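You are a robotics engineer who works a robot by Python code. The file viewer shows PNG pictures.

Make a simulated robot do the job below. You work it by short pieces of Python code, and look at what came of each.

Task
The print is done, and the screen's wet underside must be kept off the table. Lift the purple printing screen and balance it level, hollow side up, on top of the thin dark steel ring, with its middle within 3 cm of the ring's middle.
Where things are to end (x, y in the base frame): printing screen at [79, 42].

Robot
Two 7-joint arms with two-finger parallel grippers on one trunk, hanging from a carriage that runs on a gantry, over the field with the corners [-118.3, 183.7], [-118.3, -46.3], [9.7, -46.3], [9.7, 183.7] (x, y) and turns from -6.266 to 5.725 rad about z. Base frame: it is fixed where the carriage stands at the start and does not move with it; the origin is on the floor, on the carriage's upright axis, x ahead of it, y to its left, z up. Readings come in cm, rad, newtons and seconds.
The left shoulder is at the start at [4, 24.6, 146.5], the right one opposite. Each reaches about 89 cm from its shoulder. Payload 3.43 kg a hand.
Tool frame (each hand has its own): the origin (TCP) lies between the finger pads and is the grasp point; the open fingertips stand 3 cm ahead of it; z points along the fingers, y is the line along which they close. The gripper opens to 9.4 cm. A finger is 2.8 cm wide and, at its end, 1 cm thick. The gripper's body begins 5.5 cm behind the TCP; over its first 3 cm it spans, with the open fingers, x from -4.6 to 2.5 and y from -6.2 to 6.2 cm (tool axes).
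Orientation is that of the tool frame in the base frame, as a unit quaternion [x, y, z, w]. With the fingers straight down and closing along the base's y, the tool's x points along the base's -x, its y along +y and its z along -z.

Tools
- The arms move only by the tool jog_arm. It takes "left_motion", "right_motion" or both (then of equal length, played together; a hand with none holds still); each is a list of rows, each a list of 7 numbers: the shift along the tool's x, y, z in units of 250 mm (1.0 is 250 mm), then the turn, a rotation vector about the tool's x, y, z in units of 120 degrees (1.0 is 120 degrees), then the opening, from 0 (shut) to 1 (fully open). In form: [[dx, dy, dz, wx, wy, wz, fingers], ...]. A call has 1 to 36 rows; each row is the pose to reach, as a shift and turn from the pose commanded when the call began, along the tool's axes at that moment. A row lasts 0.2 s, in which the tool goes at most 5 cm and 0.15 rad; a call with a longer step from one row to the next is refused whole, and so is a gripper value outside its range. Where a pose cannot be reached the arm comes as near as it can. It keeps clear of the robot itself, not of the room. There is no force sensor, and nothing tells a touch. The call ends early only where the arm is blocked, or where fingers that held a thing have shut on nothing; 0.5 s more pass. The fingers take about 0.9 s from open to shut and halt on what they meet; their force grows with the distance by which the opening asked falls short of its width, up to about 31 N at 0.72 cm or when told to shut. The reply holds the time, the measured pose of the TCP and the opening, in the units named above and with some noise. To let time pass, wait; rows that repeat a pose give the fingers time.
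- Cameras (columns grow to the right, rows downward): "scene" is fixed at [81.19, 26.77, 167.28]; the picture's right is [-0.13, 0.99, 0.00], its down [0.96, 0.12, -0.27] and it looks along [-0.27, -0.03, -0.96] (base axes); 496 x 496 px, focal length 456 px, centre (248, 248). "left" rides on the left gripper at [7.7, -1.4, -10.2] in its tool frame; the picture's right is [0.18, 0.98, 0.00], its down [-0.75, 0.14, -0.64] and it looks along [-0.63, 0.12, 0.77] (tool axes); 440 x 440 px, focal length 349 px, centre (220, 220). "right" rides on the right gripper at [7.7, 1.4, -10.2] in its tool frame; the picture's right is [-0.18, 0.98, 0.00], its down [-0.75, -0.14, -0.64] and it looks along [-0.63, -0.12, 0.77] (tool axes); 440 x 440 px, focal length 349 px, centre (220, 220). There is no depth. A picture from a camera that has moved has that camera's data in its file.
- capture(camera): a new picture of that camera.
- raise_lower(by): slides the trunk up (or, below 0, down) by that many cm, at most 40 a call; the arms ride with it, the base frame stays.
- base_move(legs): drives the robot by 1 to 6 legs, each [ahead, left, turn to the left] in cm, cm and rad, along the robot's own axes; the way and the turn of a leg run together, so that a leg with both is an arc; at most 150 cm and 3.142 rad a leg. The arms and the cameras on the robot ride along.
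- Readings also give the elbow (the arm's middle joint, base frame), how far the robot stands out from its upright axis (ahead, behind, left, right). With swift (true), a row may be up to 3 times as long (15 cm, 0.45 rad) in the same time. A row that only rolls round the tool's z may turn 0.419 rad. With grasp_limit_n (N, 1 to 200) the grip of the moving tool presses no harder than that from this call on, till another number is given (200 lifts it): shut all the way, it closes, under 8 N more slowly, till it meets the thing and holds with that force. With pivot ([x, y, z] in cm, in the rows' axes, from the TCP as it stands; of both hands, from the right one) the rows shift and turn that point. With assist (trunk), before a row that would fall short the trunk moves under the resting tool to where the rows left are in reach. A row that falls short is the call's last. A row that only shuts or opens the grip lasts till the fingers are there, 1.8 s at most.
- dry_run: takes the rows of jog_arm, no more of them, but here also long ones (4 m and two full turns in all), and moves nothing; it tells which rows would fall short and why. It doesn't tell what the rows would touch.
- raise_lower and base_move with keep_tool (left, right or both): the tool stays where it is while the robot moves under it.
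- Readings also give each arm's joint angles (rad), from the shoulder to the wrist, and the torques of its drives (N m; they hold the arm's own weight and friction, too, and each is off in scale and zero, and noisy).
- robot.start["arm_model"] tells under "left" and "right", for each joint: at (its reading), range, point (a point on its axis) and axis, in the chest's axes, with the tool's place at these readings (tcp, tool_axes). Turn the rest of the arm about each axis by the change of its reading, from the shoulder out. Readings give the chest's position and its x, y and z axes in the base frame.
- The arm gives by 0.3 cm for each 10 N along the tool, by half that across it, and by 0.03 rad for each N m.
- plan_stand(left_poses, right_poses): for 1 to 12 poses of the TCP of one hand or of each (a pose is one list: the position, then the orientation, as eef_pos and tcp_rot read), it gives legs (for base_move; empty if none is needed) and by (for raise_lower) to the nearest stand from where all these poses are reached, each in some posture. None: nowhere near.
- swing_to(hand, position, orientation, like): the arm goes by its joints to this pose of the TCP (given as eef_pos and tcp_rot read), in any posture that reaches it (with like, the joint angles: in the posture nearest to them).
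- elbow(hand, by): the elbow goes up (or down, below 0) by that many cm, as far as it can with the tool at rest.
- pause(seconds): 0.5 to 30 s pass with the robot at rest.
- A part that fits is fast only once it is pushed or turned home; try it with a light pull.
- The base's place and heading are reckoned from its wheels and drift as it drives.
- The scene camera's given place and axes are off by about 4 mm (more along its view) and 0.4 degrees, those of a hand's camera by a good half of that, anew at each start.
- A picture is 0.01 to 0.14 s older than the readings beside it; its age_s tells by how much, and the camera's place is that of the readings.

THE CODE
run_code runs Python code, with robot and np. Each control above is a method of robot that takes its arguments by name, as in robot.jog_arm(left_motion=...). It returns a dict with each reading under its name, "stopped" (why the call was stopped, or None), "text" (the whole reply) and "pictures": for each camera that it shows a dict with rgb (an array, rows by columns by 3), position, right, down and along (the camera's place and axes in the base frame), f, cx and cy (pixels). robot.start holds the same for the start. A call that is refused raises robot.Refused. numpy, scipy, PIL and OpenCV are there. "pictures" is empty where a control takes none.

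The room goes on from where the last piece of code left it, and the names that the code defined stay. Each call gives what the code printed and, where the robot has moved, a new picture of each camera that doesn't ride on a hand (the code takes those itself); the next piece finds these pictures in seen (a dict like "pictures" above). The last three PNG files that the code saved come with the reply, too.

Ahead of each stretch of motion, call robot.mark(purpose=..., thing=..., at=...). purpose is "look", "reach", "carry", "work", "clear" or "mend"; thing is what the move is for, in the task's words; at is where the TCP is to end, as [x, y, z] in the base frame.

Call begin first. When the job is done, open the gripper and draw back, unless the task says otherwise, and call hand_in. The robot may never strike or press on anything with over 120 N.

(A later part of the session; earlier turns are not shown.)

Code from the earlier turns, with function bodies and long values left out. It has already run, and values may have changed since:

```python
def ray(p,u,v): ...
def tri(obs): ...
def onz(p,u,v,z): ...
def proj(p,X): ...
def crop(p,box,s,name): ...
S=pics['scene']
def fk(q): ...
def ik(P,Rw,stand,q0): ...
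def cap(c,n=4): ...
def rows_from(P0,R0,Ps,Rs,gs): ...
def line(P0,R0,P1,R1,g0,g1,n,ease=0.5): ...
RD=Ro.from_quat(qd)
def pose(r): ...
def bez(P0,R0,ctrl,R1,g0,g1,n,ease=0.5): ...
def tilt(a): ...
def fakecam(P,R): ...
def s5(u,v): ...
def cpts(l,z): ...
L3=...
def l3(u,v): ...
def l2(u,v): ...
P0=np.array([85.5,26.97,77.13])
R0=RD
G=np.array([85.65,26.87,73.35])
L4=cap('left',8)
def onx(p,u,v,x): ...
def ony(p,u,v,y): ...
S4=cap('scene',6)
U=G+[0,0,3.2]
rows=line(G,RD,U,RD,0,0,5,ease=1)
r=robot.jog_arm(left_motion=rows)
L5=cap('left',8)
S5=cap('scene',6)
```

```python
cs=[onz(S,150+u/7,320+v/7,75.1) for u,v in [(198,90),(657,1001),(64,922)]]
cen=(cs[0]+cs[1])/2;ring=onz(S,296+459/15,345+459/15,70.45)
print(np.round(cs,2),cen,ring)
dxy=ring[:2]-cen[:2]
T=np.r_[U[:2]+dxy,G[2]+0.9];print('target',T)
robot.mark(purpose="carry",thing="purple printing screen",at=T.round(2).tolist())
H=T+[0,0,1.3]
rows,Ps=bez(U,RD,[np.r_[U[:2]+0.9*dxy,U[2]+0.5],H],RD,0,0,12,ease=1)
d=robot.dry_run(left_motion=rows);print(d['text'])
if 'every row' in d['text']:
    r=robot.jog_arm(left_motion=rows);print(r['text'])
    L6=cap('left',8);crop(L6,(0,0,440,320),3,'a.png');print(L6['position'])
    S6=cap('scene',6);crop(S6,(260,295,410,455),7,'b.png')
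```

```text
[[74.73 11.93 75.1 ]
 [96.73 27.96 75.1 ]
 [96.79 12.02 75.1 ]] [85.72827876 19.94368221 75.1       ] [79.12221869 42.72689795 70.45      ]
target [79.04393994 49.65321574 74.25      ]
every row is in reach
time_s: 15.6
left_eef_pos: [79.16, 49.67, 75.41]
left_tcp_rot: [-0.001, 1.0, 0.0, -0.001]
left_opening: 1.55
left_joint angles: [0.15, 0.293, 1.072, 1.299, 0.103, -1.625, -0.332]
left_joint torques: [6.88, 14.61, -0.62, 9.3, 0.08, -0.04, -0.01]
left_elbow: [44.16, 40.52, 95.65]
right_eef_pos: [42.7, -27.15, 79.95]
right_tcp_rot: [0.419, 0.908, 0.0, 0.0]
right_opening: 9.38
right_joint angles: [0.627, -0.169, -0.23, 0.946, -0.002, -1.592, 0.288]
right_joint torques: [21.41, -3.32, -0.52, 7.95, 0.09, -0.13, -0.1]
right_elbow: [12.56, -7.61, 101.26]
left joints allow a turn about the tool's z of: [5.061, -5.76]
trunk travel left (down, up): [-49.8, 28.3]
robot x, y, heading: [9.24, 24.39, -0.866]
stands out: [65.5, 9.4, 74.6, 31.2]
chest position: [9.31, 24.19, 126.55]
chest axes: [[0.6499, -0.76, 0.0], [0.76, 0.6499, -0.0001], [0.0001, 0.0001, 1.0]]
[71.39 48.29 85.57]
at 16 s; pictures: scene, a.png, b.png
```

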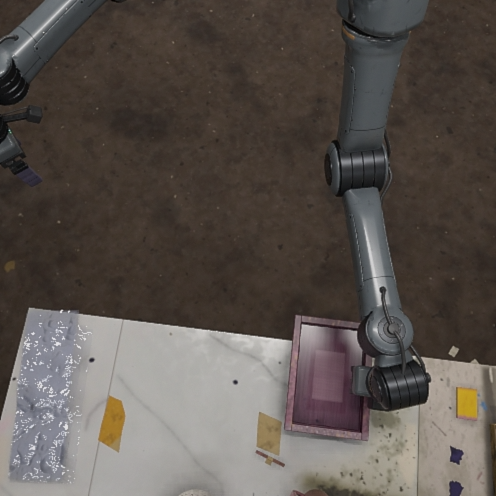

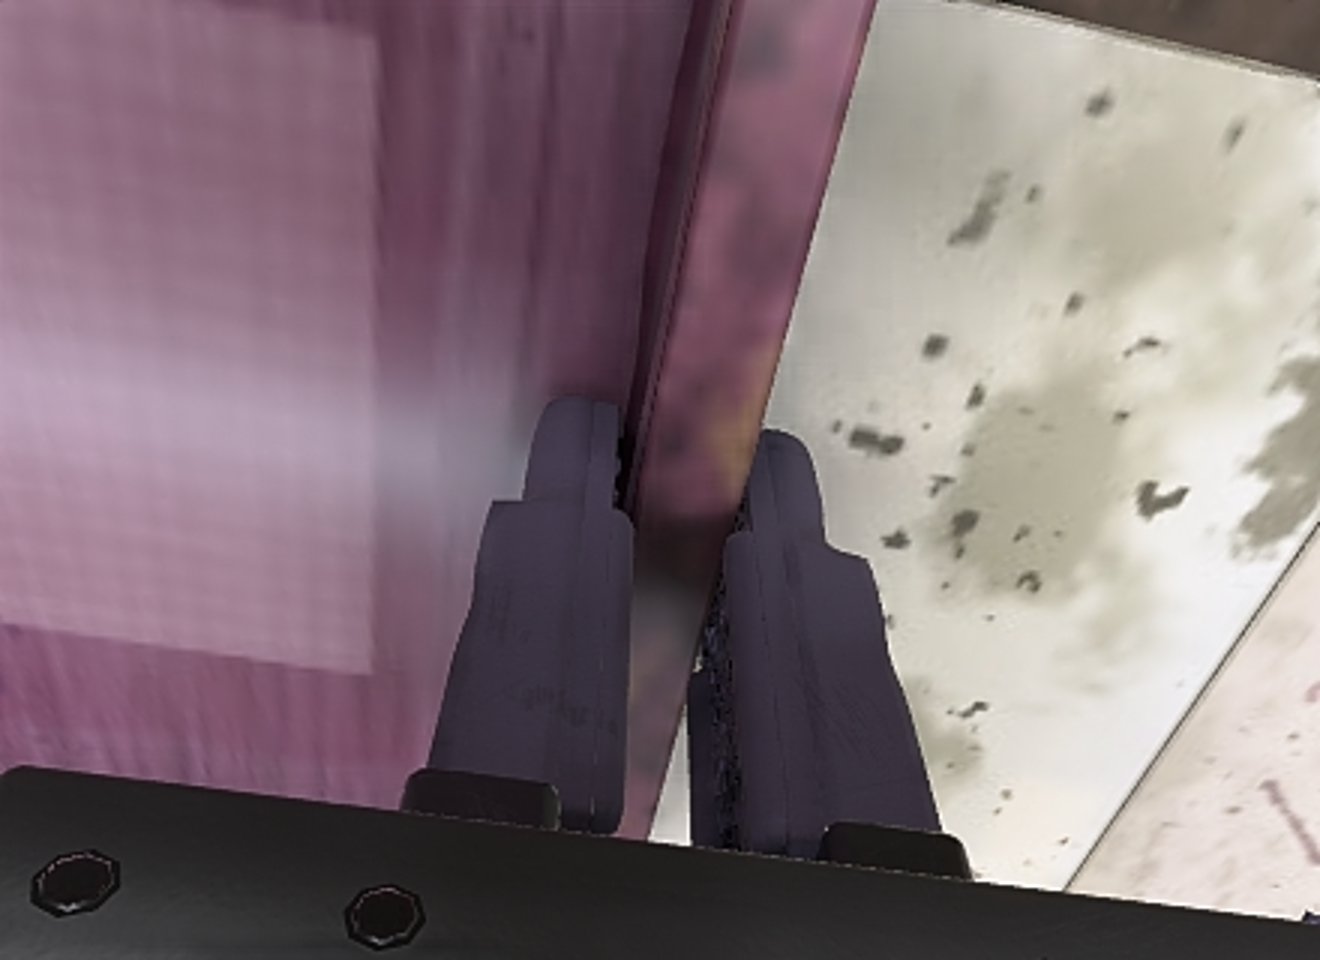

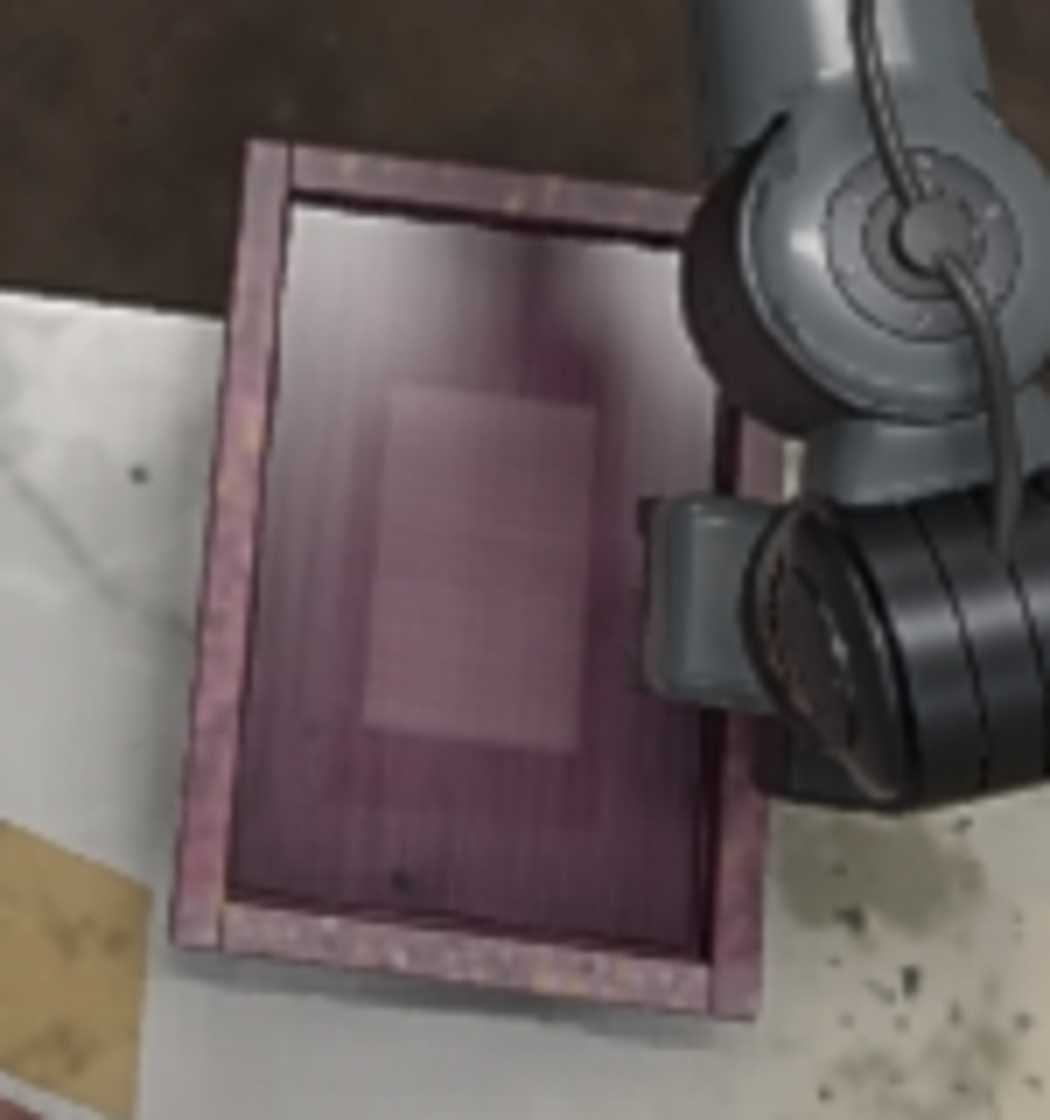

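```python
cs=[onz(S,260+u/7,295+v/7,74.0) for u,v in [(246,139),(757,1021),(168,944)]]
cen=(cs[0]+cs[1])/2;print(np.round(cs,2),cen,ring)
assert np.linalg.norm((cen-ring)[:2])<0.8
T2=T+[0,-0.1,0]
rows=line(H,RD,T2,RD,0,0,4,ease=1)
r=robot.jog_arm(left_motion=rows);print(r['text'])
L7=cap('left',8);crop(L7,(0,0,440,320),3,'a.png');print(L7['position'])
import cv2
def shift(A,B,box):
    a=cv2.cvtColor(A['rgb'],cv2.COLOR_RGB2GRAY).astype(np.float32)[box[1]:box[3],box[0]:box[2]]
    b=cv2.cvtColor(B['rgb'],cv2.COLOR_RGB2GRAY).astype(np.float32)[box[1]:box[3],box[0]:box[2]]
    W=np.eye(2,3,dtype=np.float32)
    try:
        cc,W=cv2.findTransformECC(a,b,W,cv2.MOTION_TRANSLATION);return W[:,2].round(2),round(cc,3)
    except Exception as e:return None
for nm,B in [('5',L5),('6',L6),('7',L7)]:
    print(nm,[shift(L4,B,bx) for bx in [(0,190,50,245),(95,200,140,245),(100,0,145,35),(235,0,280,50)]])
```

```text
[[68.08 34.82 74.  ]
 [90.13 50.92 74.  ]
 [90.19 34.85 74.  ]] [79.10467369 42.87162591 74.        ] [79.12221869 42.72689795 70.45      ]
time_s: 16.7
left_eef_pos: [79.2, 49.61, 74.26]
left_tcp_rot: [-0.001, 1.0, -0.001, -0.001]
left_opening: 1.55
left_joint angles: [0.154, 0.291, 1.075, 1.265, 0.101, -1.593, -0.333]
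left_joint torques: [7.82, 13.36, -0.49, 8.98, -0.1, -0.02, -0.06]
left_elbow: [44.03, 40.42, 95.39]
right_eef_pos: [42.7, -27.15, 79.95]
right_tcp_rot: [0.419, 0.908, 0.0, 0.0]
right_opening: 9.38
right_joint angles: [0.627, -0.169, -0.23, 0.946, -0.002, -1.592, 0.288]
right_joint torques: [20.98, -3.86, -0.24, 8.41, -0.02, -0.06, -0.05]
right_elbow: [12.56, -7.61, 101.26]
left joints allow a turn about the tool's z of: [4.887, -5.76]
trunk travel left (down, up): [-49.8, 28.3]
robot x, y, heading: [9.24, 24.39, -0.866]
stands out: [65.5, 9.4, 74.5, 31.2]
chest position: [9.31, 24.2, 126.55]
chest axes: [[0.6499, -0.76, -0.0001], [0.76, 0.6499, 0.0], [0.0001, 0.0, 1.0]]
[71.33 48.3  84.46]
5 [(array([ 0.66, -0.23], dtype=float32), 0.972), (array([ 0.38, -0.15], dtype=float32), 0.954), (array([0.14, 0.03], dtype=float32), 0.995), (array([-0.31, -0.17], dtype=float32), 0.994)]
6 [(array([ 0.9 , -0.33], dtype=float32), 0.952), (array([ 0.43, -0.29], dtype=float32), 0.907), (array([0.11, 0.16], dtype=float32), 0.985), (array([-0.7 ,  0.33], dtype=float32), 0.987)]
7 [(array([ 0.89, -0.35], dtype=float32), 0.931), (array([ 0.52, -0.28], dtype=float32), 0.956), (array([0.12, 0.19], dtype=float32), 0.984), (array([-0.78,  0.53], dtype=float32), 0.99)]
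at 17 s; pictures: scene, a.png
```

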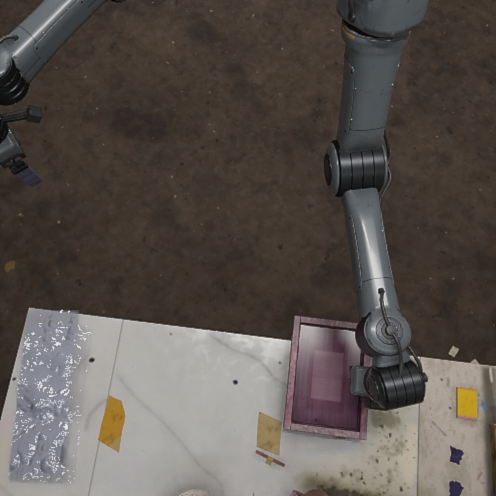

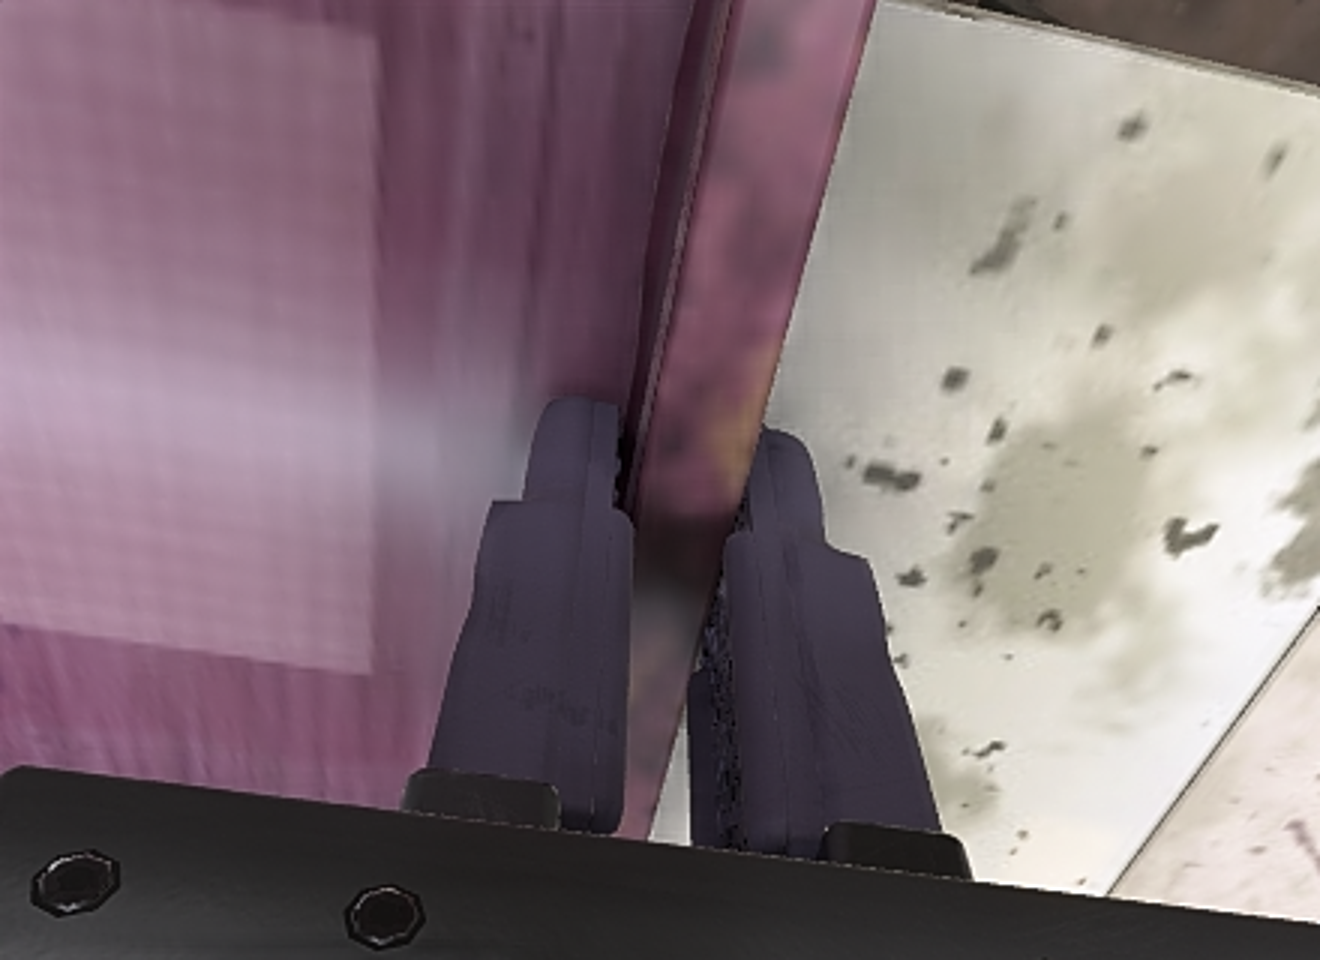

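```python
T3=T2+[0,0,-0.2]
r=robot.jog_arm(left_motion=line(T2,RD,T3,RD,0,0,1));print(r['left_eef_pos'],r['left_joint torques'],r['left_opening'])
L8=cap('left',8);print(L8['position'])
for nm,B in [('7',L7),('8',L8)]:
    print(nm,[shift(L6,B,bx) for bx in [(0,190,50,245),(95,200,140,245),(100,0,145,35),(235,0,280,50)]])
print('table',shift(L7,L8,(285,100,420,220)))
```

```text
[79.16, 49.59, 74.13] [6.68, 12.95, -1.09, 8.44, 0.04, 0.29, 0.08] 1.55
[71.41 48.31 84.44]
7 [(array([ 0.02, -0.03], dtype=float32), 0.999), (array([0.04, 0.  ], dtype=float32), 1.0), (array([ 0.01, -0.03], dtype=float32), 0.999), (array([ 0.09, -0.13], dtype=float32), 0.991)]
8 [(array([-0.03, -0.03], dtype=float32), 1.0), (array([0.02, 0.02], dtype=float32), 0.999), (array([-0.02,  0.05], dtype=float32), 0.997), (array([0.04, 0.02], dtype=float32), 0.996)]
table (array([1.25, 1.5 ], dtype=float32), 0.935)
at 17 s; pictures: scene
```

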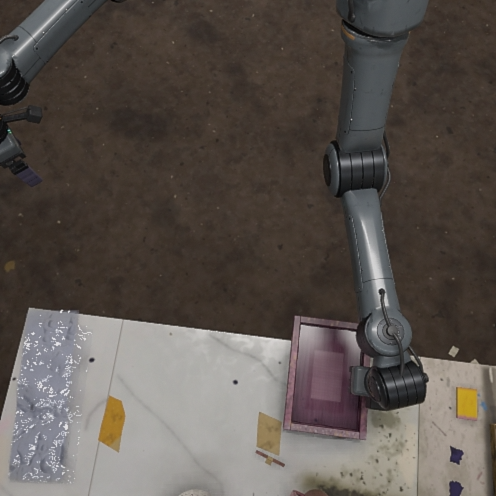

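```python
robot.mark(purpose="clear",thing="purple printing screen",at=[72,57,86])
r=robot.jog_arm(left_motion=[[0,0,0,0,0,0,0.38]]);print(r['left_eef_pos'],r['left_opening'],r['stopped'])
L9=cap('left',6);crop(L9,(0,0,440,320),3,'a.png')
print([shift(L8,L9,bx) for bx in [(0,190,50,245),(85,200,128,245),(100,0,145,35),(235,0,280,50)]])
Rend=tilt(0.35)
t=np.arange(1,9)/8;s=0.5*t+0.5*(3*t**2-2*t**3)
C=np.array([T3,T3+[0,0,7],T3+[0,0,12],[72,57,87]])
Ps=[(1-k)**3*C[0]+3*(1-k)**2*k*C[1]+3*(1-k)*k*k*C[2]+k**3*C[3] for k in s]
Rs=[tilt(0.35*max(0,(k-0.2)/0.8)) for k in s]
gs=[0.38+0.62*max(0,(k-0.35)/0.65) for k in s]
out=rows_from(T3,RD,Ps,Rs,np.clip(gs,0,1));print(np.round(Ps,1))
print(robot.dry_run(left_motion=out)['text'])
```

```text
[79.16, 49.6, 74.11] 3.52 None
[(array([-8.52,  0.37], dtype=float32), 0.944), (array([-12.4 ,   0.18], dtype=float32), 0.877), None, (array([ 1.41, 13.91], dtype=float32), 0.738)]
[[79.  49.6 75.8]
 [79.  49.6 78.1]
 [78.8 49.9 80.5]
 [78.2 50.5 82.8]
 [77.1 51.6 84.6]
 [75.5 53.3 85.9]
 [73.6 55.3 86.7]
 [72.  57.  87. ]]
every row is in reach
at 18 s; pictures: scene, a.png
```

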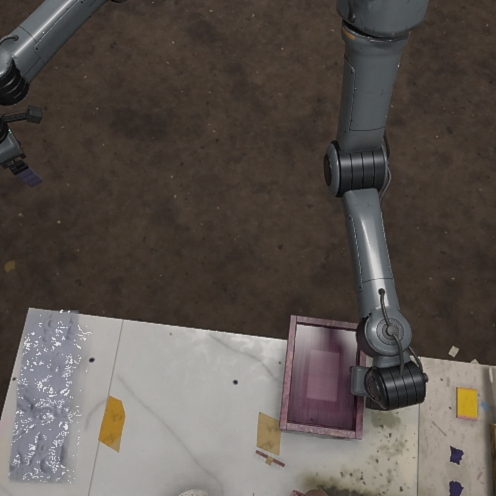

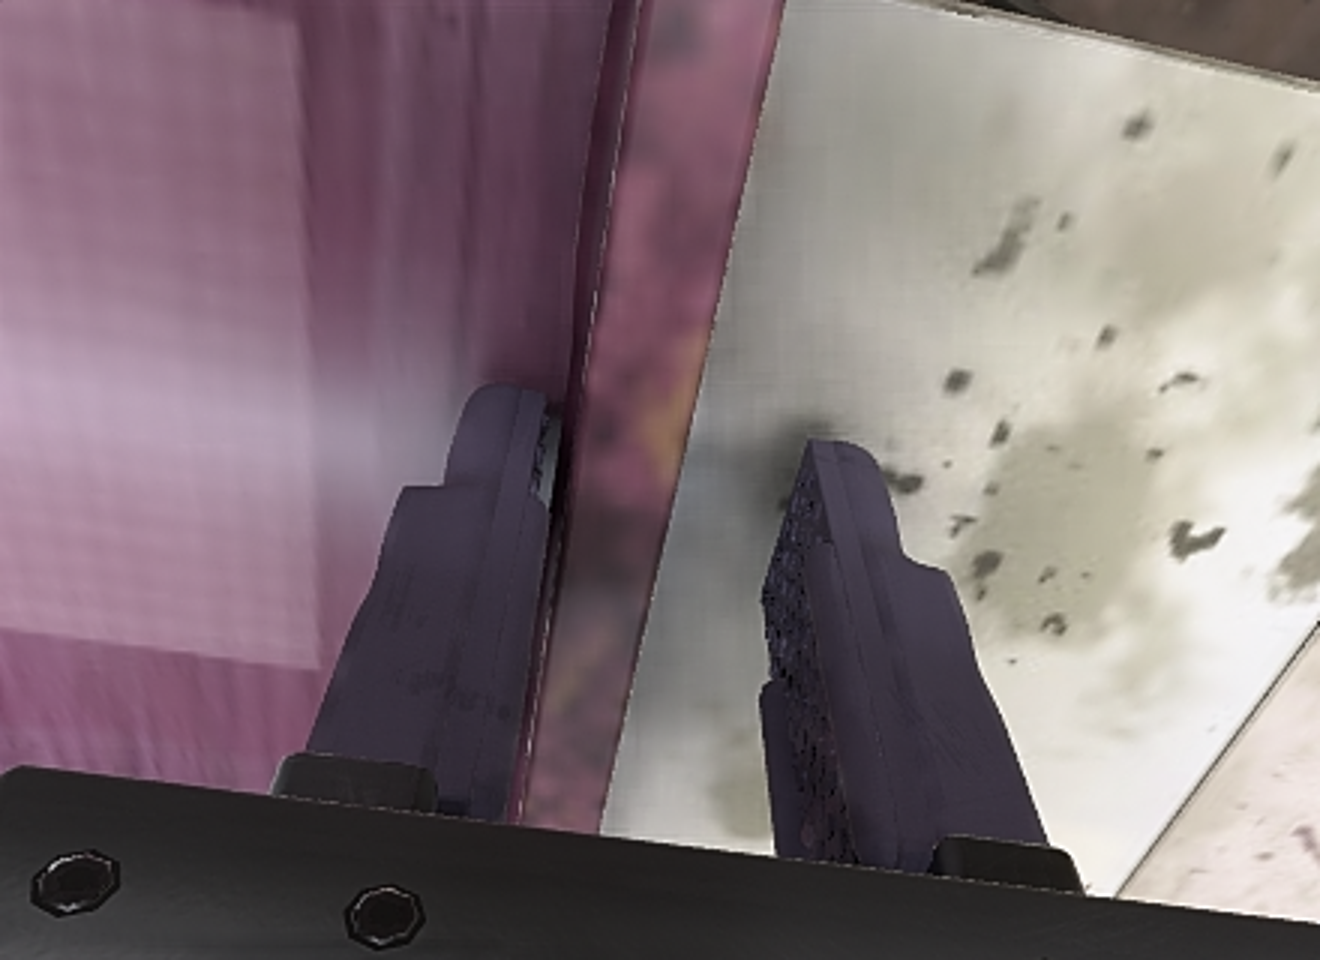

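```python
T4=T3+[0,-0.15,1.3]
rows=rows_from(T3,RD,[T3+[0,0,.25],T3+[0,-.03,.75],T4],[RD]*3,[.38]*3)
r=robot.jog_arm(left_motion=rows);print(r['left_eef_pos'],r['left_opening'],r['stopped'])
L10=cap('left',6);crop(L10,(0,0,440,320),3,'a.png')
S10=cap('scene',6);crop(S10,(260,295,410,455),7,'b.png')
X=onz(L9,319/3,669/3,70.9);print(X,proj(L10,X)*3)
```

```text
[79.12, 49.28, 75.24] 3.54 None
[83.8304659  44.66009376 70.9       ] [343.17416279 635.22298955]
at 19 s; pictures: scene, a.png, b.png
```

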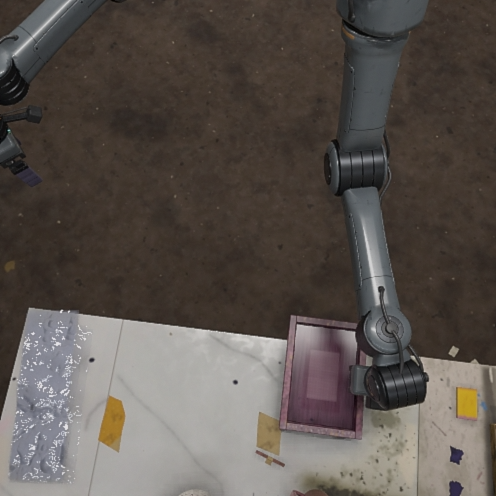

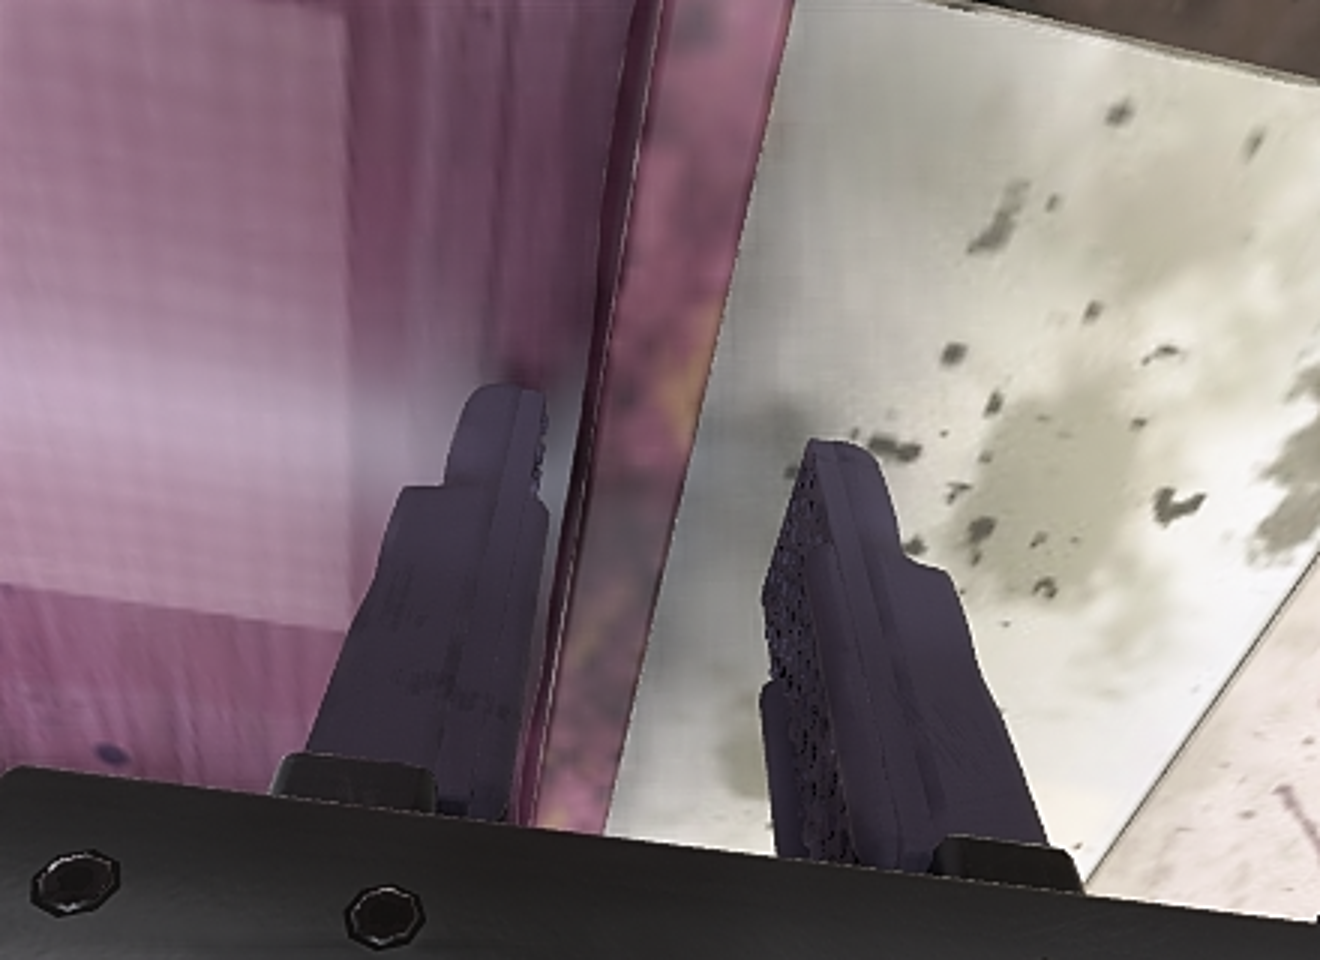

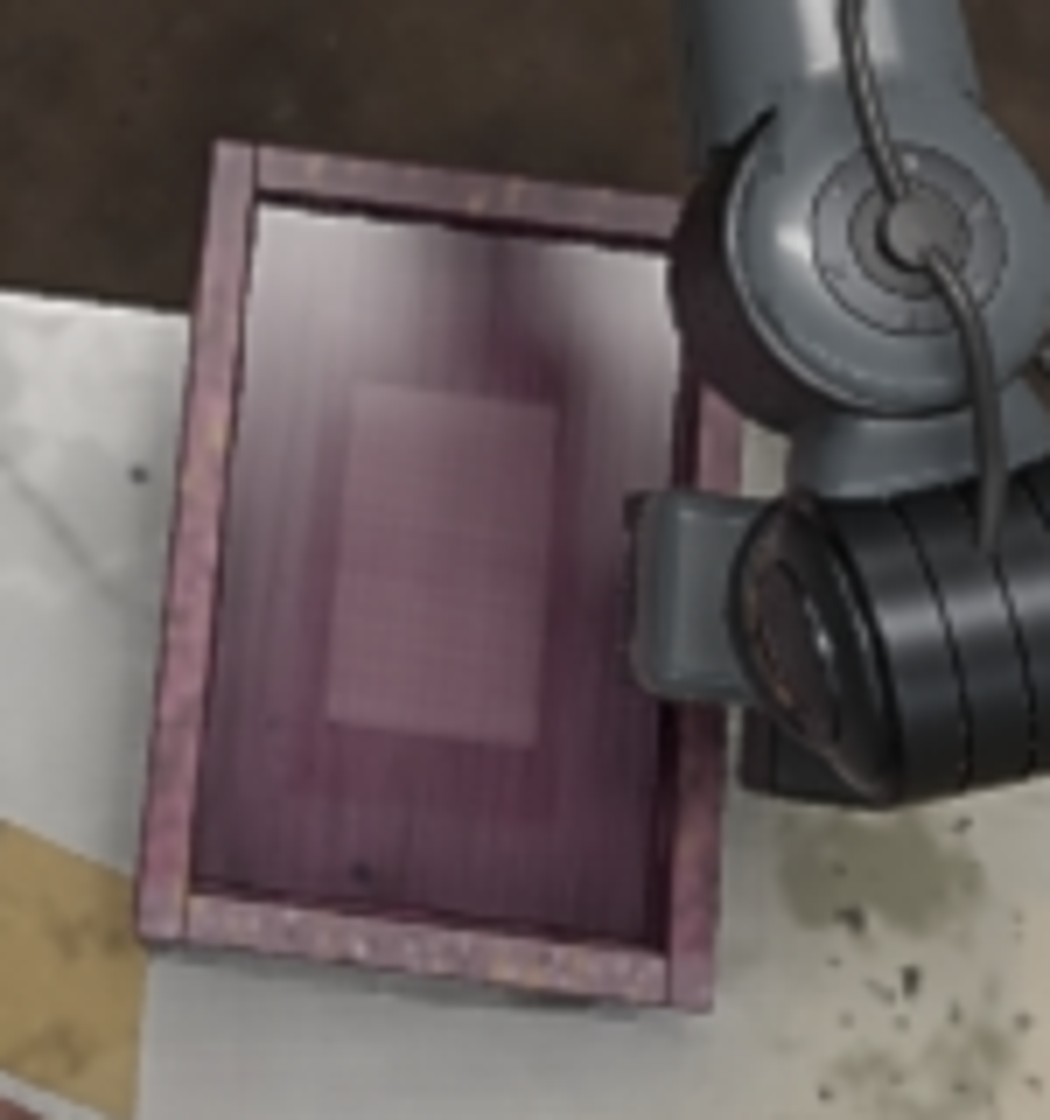

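```python
E=[62,44,85]
robot.mark(purpose="clear",thing="purple printing screen",at=E)
t=np.arange(1,10)/9;s=0.5*t+0.5*(3*t**2-2*t**3)
C=np.array([T4,T4+[0,0,7],T4+[-4,-1,9.5],E])
Ps=[(1-k)**3*C[0]+3*(1-k)**2*k*C[1]+3*(1-k)*k*k*C[2]+k**3*C[3] for k in s]
Rs=[tilt(0.35*max(0,(k-0.1)/0.9)) for k in s]
gs=[0.38+0.62*max(0,(k-0.3)/0.7) for k in s]
out=rows_from(T4,RD,Ps,Rs,np.clip(gs,0,1))
d=robot.dry_run(left_motion=out);print(d['text'])
if 'every row' in d['text']:
    r=robot.jog_arm(left_motion=out);print(r['left_eef_pos'],r['left_opening'],r['stopped'])
    L11=cap('left',6);crop(L11,(0,0,440,320),3,'a.png')
    S11=cap('scene',6);crop(S11,(260,295,410,455),7,'b.png')
```

```text
every row is in reach
[62.06, 44.01, 84.85] 9.39 None
at 22 s; pictures: scene, a.png, b.png
```

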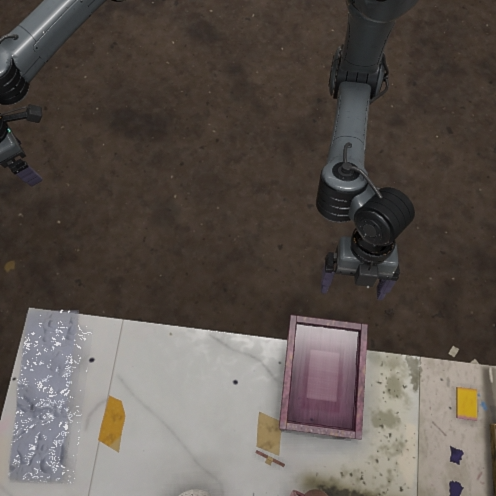

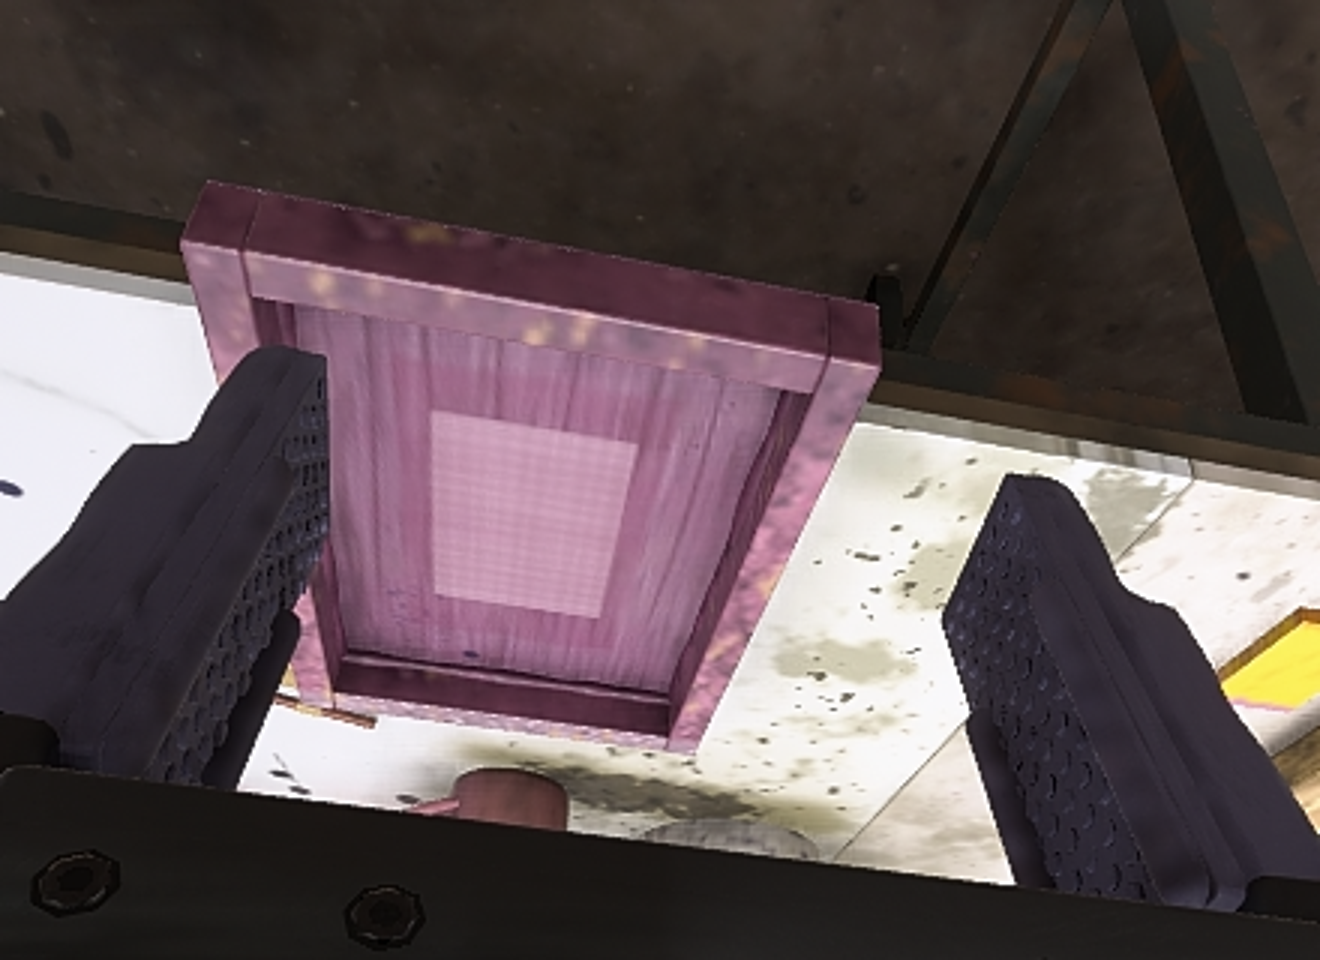

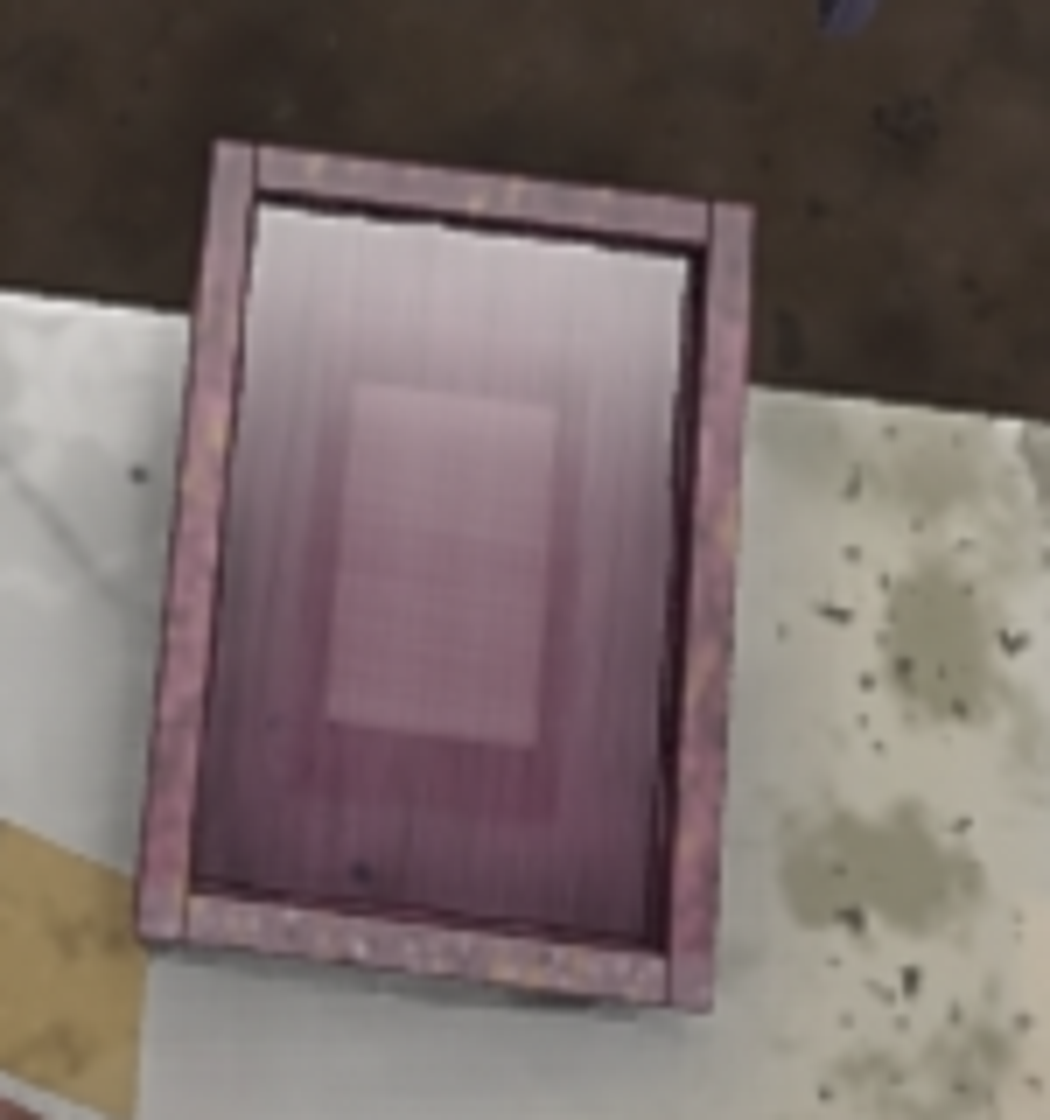

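```python
def s7(u,v): return (S,260+u/7,295+v/7)
def l11(u,v): return (L11,u/3,v/3)
cs=[tri([s7(*a),l11(*b)]) for a,b in [((215,139),(180,243)),((755,206),(881,368)),((712,1012),(696,755)),((137,938),(302,703))]]
print(cs);c=np.mean([x[0] for x in cs],0);print(c,ring,np.linalg.norm((c-ring)[:2]))
print('table',tri([s7(1013,641),l11(973,570)]),tri([s7(910,980),l11(821,699)]),tri([(S,235.5,382.3),l11(8,488)]))
```

```text
[(array([68.11, 33.94, 73.48]), [0.03, 0.03]), (array([68.09, 49.76, 73.42]), [0.05, 0.05]), (array([90.11, 49.85, 73.37]), [0.0, 0.0]), (array([90.18, 33.97, 73.35]), [0.08, 0.08])]
[79.1225 41.88   73.405 ] [79.12221869 42.72689795 70.45      ] 0.8468979980610007
table (array([79.43, 58.14, 70.03]), [0.65, 0.65]) (array([88.9 , 55.44, 70.68]), [0.54, 0.54]) (array([82.74, 24.37, 70.37]), [0.04, 0.04])
at 22 s; pictures: none, as the robot has not moved
```

Request:
hand_in()

```text
Handed in.
```

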